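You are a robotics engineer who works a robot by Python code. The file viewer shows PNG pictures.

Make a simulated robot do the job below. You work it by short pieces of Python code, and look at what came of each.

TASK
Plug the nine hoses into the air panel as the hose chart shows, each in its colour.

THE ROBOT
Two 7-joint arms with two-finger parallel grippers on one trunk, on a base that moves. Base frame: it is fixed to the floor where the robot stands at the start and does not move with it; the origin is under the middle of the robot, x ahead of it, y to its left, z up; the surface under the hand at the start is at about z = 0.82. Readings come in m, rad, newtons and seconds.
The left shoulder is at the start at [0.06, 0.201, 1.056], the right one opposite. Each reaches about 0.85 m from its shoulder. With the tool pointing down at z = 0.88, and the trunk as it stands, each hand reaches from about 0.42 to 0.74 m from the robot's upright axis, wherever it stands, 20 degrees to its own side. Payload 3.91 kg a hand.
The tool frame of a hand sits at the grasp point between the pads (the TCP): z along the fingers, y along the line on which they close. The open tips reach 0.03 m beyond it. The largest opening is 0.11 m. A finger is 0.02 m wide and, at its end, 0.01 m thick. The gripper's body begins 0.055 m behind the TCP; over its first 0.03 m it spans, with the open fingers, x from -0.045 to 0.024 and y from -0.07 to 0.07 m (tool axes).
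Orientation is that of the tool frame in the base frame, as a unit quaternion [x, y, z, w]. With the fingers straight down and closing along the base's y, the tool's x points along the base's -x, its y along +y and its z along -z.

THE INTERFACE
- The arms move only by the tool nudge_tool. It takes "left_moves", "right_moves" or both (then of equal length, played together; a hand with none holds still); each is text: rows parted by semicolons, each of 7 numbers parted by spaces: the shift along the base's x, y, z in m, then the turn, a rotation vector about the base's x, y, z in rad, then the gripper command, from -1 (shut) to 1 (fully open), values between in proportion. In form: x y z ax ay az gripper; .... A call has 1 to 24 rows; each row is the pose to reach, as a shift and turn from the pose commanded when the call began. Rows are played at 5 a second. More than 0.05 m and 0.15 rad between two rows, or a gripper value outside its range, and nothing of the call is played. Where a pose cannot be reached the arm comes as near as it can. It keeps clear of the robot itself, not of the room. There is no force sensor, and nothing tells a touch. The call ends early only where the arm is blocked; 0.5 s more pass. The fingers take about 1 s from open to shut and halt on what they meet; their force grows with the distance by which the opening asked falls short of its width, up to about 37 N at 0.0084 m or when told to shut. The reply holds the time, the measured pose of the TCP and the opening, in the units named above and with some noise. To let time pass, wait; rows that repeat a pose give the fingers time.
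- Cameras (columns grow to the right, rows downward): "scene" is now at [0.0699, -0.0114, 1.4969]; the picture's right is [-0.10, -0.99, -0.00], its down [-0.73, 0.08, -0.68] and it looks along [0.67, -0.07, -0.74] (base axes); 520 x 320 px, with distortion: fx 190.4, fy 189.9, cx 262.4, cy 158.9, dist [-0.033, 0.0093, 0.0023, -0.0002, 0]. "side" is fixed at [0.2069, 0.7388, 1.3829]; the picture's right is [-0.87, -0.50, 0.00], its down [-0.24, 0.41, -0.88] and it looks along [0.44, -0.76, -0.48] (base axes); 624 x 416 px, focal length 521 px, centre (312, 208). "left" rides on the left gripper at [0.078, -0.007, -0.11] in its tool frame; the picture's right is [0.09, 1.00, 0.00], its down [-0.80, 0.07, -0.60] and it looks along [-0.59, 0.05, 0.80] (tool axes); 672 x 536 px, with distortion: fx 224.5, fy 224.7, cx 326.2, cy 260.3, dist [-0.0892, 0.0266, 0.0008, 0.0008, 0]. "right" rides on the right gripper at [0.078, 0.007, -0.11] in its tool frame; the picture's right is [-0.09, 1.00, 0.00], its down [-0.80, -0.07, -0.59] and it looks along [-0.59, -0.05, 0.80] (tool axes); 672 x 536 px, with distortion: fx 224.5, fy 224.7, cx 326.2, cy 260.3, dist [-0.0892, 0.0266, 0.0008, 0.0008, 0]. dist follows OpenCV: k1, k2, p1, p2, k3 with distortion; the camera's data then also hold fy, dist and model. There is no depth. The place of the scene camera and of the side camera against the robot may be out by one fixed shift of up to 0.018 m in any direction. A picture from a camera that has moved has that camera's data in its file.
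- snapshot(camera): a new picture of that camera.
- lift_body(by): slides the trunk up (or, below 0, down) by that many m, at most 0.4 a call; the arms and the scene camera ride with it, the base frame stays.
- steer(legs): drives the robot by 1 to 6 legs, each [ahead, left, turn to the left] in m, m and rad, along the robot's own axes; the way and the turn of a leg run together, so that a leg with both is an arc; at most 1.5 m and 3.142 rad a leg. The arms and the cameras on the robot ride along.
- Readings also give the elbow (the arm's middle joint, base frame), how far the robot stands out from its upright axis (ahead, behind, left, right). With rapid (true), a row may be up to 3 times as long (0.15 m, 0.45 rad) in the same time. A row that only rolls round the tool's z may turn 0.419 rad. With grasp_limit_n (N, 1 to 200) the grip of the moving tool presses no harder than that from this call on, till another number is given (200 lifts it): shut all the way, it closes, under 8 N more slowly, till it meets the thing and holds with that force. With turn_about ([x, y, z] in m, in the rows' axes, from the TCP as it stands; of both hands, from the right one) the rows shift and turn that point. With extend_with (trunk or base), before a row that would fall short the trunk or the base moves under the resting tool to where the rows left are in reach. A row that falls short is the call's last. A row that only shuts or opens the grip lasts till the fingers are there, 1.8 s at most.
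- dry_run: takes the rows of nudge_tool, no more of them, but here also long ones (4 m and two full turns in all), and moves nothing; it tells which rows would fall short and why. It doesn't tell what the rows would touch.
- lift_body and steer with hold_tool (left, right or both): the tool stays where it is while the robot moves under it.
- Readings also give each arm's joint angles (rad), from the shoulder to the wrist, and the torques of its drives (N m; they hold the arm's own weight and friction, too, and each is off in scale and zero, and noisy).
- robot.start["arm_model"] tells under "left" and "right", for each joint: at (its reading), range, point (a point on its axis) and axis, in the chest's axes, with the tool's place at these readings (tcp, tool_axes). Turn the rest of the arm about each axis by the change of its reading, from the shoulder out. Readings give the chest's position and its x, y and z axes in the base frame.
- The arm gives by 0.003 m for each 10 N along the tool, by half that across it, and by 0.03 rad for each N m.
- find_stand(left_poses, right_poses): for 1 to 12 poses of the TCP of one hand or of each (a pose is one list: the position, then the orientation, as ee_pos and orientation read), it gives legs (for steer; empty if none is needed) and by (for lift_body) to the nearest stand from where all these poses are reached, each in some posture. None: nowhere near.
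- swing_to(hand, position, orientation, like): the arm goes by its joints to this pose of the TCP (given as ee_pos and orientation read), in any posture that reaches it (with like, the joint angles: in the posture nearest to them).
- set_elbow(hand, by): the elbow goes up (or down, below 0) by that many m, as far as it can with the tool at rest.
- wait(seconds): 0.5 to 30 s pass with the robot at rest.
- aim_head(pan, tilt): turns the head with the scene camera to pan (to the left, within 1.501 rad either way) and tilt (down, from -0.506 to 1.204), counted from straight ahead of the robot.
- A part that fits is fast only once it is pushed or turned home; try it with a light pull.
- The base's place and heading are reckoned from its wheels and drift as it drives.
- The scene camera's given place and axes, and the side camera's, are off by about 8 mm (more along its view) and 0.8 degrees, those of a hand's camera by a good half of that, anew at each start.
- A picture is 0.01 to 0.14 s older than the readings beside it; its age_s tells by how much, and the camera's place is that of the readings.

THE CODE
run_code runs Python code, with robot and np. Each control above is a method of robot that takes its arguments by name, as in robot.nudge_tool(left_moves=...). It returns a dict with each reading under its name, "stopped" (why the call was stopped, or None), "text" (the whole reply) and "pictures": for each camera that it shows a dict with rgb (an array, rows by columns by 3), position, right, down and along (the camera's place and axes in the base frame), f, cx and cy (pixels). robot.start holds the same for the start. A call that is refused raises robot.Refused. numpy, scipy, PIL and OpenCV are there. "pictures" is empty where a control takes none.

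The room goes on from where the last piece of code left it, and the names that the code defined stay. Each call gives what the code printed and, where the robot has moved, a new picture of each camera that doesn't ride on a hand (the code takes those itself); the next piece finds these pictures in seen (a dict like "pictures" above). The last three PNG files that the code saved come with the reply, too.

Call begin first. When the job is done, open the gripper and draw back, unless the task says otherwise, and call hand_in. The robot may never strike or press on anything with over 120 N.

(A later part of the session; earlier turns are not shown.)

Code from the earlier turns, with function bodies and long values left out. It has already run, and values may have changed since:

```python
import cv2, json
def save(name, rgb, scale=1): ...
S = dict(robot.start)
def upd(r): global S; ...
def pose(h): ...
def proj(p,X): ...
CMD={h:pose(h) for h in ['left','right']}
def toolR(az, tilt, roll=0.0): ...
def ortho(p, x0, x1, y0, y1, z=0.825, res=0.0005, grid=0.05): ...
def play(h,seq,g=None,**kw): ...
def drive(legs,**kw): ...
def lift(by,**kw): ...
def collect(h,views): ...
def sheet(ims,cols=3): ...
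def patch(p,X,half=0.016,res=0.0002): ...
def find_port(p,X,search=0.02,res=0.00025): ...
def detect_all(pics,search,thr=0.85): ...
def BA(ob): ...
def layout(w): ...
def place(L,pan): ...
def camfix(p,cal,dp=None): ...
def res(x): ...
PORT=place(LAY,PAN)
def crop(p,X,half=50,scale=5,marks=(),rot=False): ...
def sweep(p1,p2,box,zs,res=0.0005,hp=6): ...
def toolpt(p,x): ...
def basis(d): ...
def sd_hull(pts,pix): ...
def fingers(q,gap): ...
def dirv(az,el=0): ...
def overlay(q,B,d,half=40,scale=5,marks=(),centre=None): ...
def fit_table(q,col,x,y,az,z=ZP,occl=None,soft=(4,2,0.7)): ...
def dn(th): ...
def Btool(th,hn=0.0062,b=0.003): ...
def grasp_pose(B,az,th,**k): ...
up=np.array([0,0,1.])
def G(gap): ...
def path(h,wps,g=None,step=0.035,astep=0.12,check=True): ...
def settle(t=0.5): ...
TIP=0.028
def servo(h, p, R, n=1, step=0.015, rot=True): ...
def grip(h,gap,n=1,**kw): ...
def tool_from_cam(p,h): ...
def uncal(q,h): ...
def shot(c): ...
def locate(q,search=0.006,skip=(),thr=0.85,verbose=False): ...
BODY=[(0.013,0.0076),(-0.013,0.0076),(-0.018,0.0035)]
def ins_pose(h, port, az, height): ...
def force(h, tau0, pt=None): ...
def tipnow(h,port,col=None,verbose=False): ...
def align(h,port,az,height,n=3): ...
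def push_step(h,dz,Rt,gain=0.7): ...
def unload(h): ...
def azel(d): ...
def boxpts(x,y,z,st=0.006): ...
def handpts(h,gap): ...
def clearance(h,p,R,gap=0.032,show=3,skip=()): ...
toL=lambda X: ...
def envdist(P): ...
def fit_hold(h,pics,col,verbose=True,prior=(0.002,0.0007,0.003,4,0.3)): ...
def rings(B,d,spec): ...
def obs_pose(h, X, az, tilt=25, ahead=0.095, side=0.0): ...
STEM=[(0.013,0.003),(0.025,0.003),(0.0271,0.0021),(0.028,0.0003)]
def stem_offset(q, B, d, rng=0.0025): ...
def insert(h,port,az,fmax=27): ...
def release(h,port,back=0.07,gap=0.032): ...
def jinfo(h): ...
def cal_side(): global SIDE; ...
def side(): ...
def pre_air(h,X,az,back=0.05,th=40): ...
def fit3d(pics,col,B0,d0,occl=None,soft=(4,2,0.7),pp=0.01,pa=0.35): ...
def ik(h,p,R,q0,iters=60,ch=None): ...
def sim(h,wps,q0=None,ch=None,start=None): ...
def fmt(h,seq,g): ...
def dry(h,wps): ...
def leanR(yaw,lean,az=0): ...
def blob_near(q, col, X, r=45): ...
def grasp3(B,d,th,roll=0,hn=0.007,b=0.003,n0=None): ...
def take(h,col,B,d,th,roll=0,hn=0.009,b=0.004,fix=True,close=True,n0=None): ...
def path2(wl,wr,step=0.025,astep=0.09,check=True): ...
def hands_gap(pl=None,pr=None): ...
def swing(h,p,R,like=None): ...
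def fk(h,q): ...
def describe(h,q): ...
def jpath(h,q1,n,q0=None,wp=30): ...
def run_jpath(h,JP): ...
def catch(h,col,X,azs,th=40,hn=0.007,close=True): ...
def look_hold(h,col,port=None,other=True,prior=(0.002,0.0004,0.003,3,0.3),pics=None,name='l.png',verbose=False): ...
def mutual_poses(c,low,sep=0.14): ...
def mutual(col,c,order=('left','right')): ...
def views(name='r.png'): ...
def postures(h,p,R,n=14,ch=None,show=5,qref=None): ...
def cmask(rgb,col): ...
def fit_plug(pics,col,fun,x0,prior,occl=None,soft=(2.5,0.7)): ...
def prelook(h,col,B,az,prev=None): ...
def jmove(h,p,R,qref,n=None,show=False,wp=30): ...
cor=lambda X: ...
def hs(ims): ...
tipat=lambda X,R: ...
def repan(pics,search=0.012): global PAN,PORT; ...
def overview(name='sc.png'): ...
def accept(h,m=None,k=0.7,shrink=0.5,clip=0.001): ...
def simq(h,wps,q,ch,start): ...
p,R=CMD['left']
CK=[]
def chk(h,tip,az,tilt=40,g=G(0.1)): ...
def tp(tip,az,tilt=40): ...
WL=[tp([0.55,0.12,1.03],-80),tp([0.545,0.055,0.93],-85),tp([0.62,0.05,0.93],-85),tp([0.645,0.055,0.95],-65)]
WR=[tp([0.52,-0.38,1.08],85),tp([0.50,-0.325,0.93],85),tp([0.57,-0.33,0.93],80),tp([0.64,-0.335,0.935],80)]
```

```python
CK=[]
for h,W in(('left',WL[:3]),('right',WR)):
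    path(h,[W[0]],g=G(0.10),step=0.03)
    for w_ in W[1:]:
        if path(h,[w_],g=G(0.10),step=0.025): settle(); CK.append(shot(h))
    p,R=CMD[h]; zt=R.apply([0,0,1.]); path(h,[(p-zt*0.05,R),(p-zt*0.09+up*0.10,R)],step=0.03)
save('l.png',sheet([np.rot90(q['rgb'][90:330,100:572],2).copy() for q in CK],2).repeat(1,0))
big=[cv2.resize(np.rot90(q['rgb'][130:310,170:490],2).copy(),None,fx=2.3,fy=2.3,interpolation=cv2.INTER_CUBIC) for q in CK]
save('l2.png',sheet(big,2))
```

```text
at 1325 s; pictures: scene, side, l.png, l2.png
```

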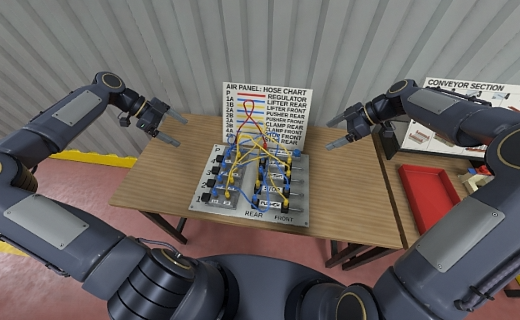

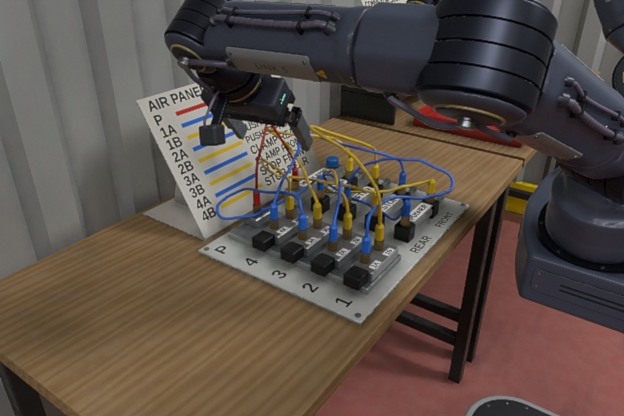

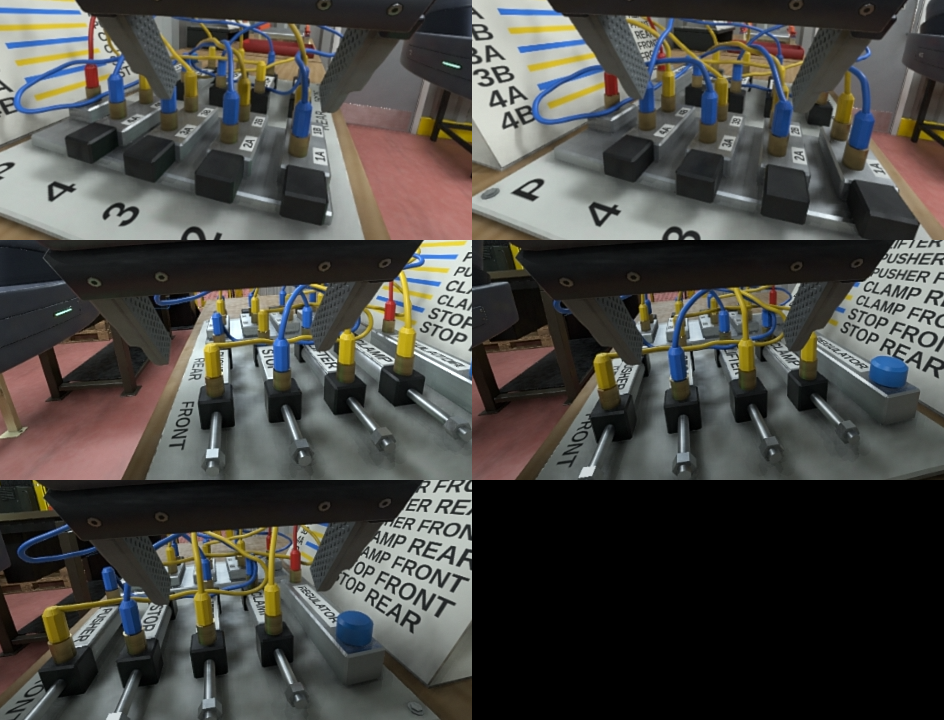

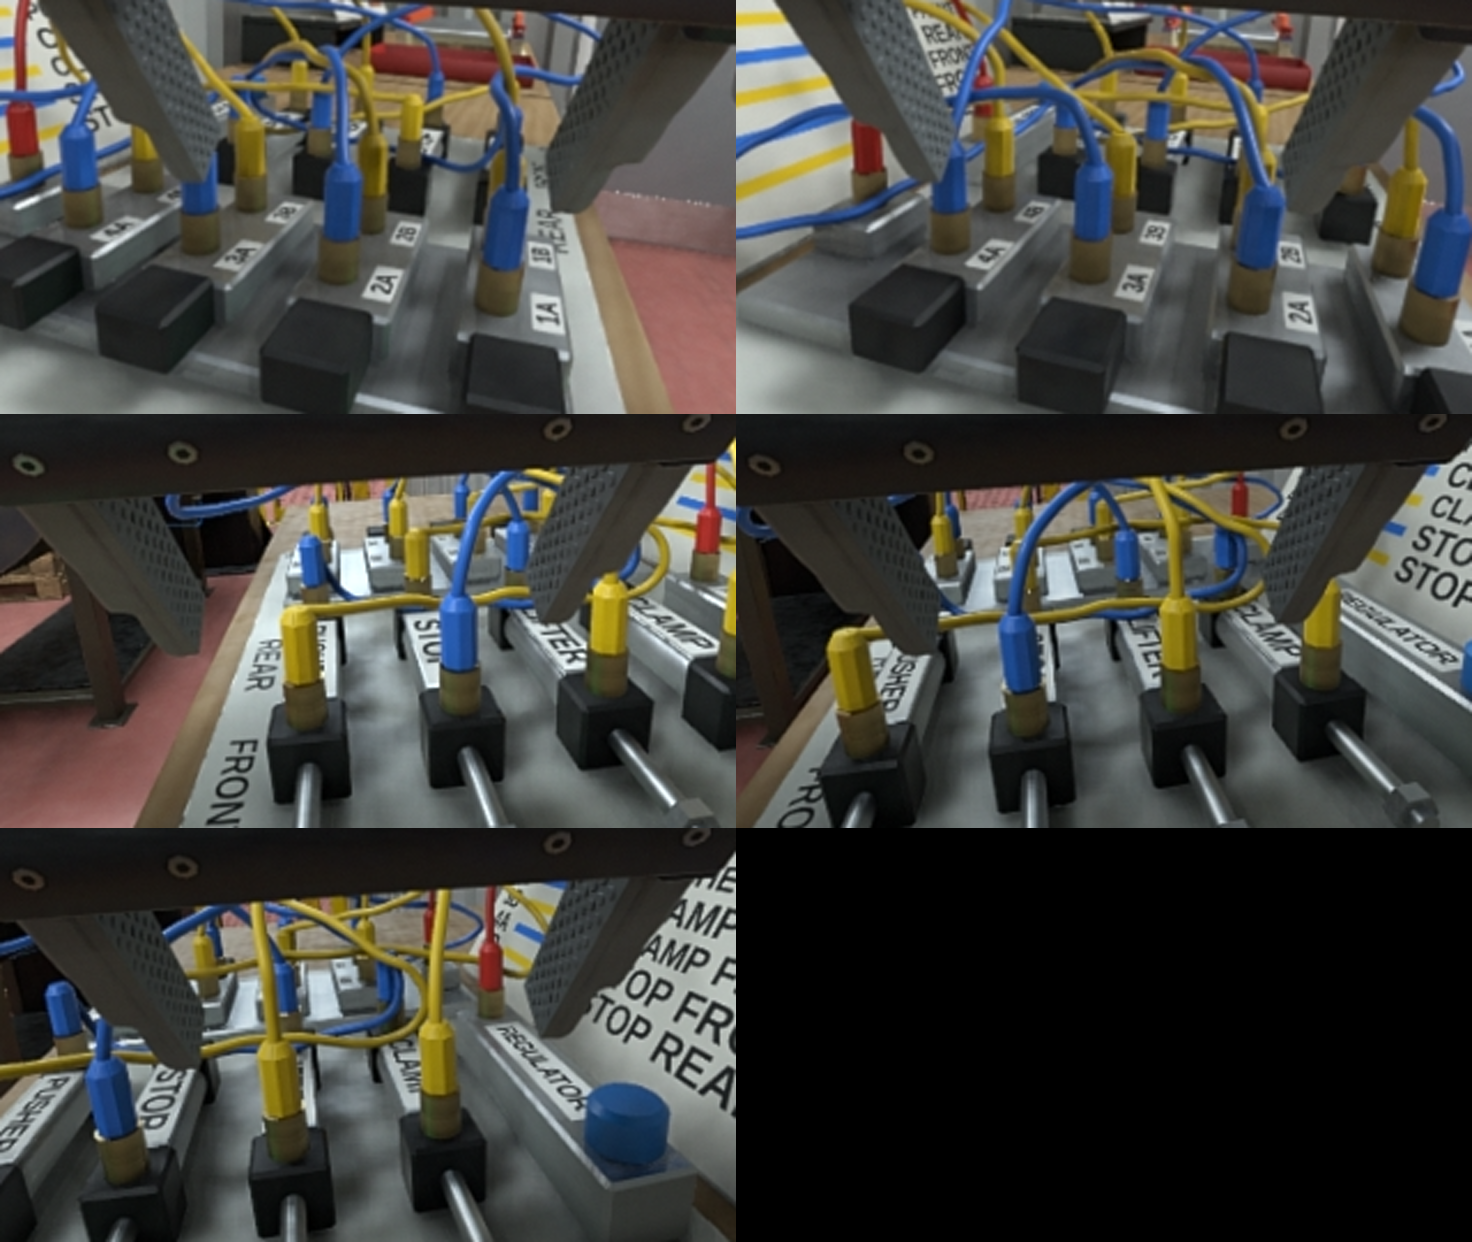

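```python
COL={'P':'red','REG':'red'}
for k in ['1A','2A','3A','4A','LIFTER_R','PUSHER_R','CLAMP_R','STOP_F']: COL[k]='blue'
for k in ['1B','2B','3B','4B','LIFTER_F','PUSHER_F','CLAMP_F','STOP_R']: COL[k]='y'
pick={'1A':0,'2A':0,'3A':1,'4A':0,'P':0,'1B':1,'2B':0,'3B':0,'4B':1,'PUSHER_R':2,'STOP_R':0,'LIFTER_R':1,'CLAMP_R':1,'REG':4,'PUSHER_F':2,'STOP_F':2,'LIFTER_F':3,'CLAMP_F':4}
ims=[]
for k,i in pick.items():
    q=CK[i]; c=PORT[k]+up*0.008; dist=np.linalg.norm(c-q['position']); hf=int(round(224*0.032/dist)); u,v=np.round(proj(q,c)[0]).astype(int)
    im=cv2.resize(np.rot90(q['rgb'][v-hf:v+hf,u-hf:u+hf],2).copy(),(240,240),interpolation=cv2.INTER_CUBIC)
    cv2.putText(im,k,(4,18),cv2.FONT_HERSHEY_SIMPLEX,0.6,(0,255,0),2); ims.append(im)
save('l.png',sheet(ims,6))
pl,Rl=CMD['left']; pr,Rr=CMD['right']
print(path2([(np.array([0.46,0.24,1.20]),Rl)],[(np.array([0.48,-0.48,1.20]),Rr)]))
grip('left',0.11,2); grip('right',0.11,2); upd(robot.wait(seconds=3))
print(S['left_finger_gap'],S['right_finger_gap'],S['left_ee_pos'],S['right_ee_pos'])
save('sc.png',hs([crop(shot('scene'),(PORT['3B']+PORT['STOP_R'])/2+up*0.08,75,5),crop(side(),[305,190],170,2.2)]))
```

```text
True
0.11 0.1101 [0.4592, 0.2409, 1.2006] [0.4807, -0.4795, 1.2006]
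at 1332 s; pictures: scene, side, l.png, sc.png
```

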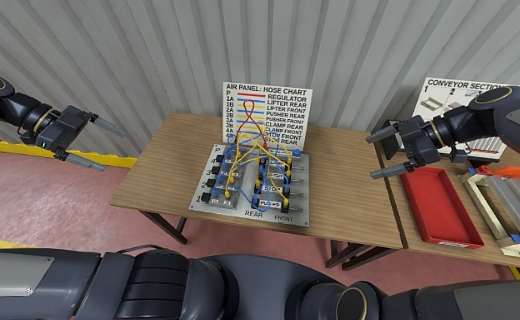

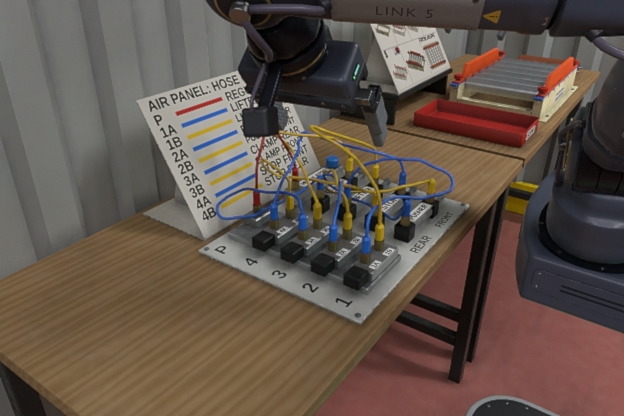

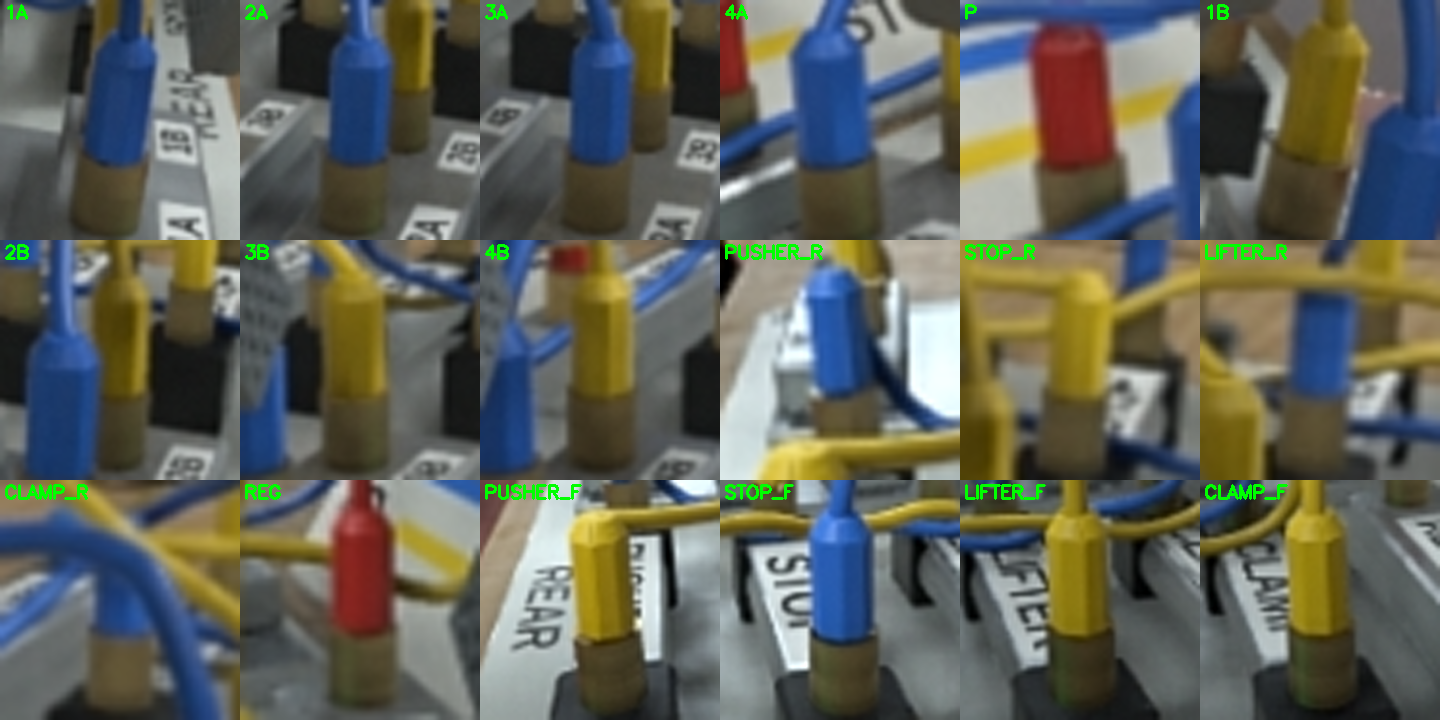

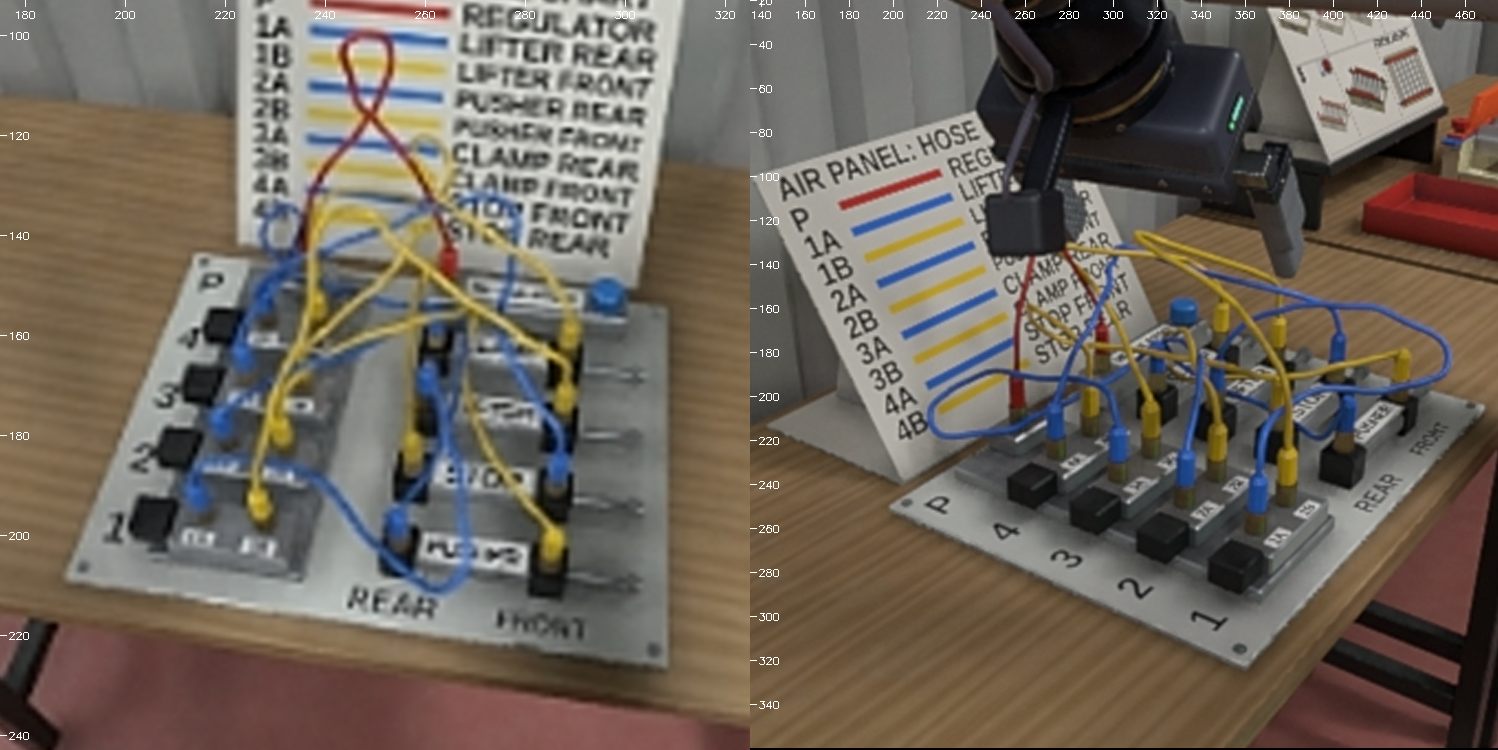

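Request:
hand_in()

```text
Handed in.
```

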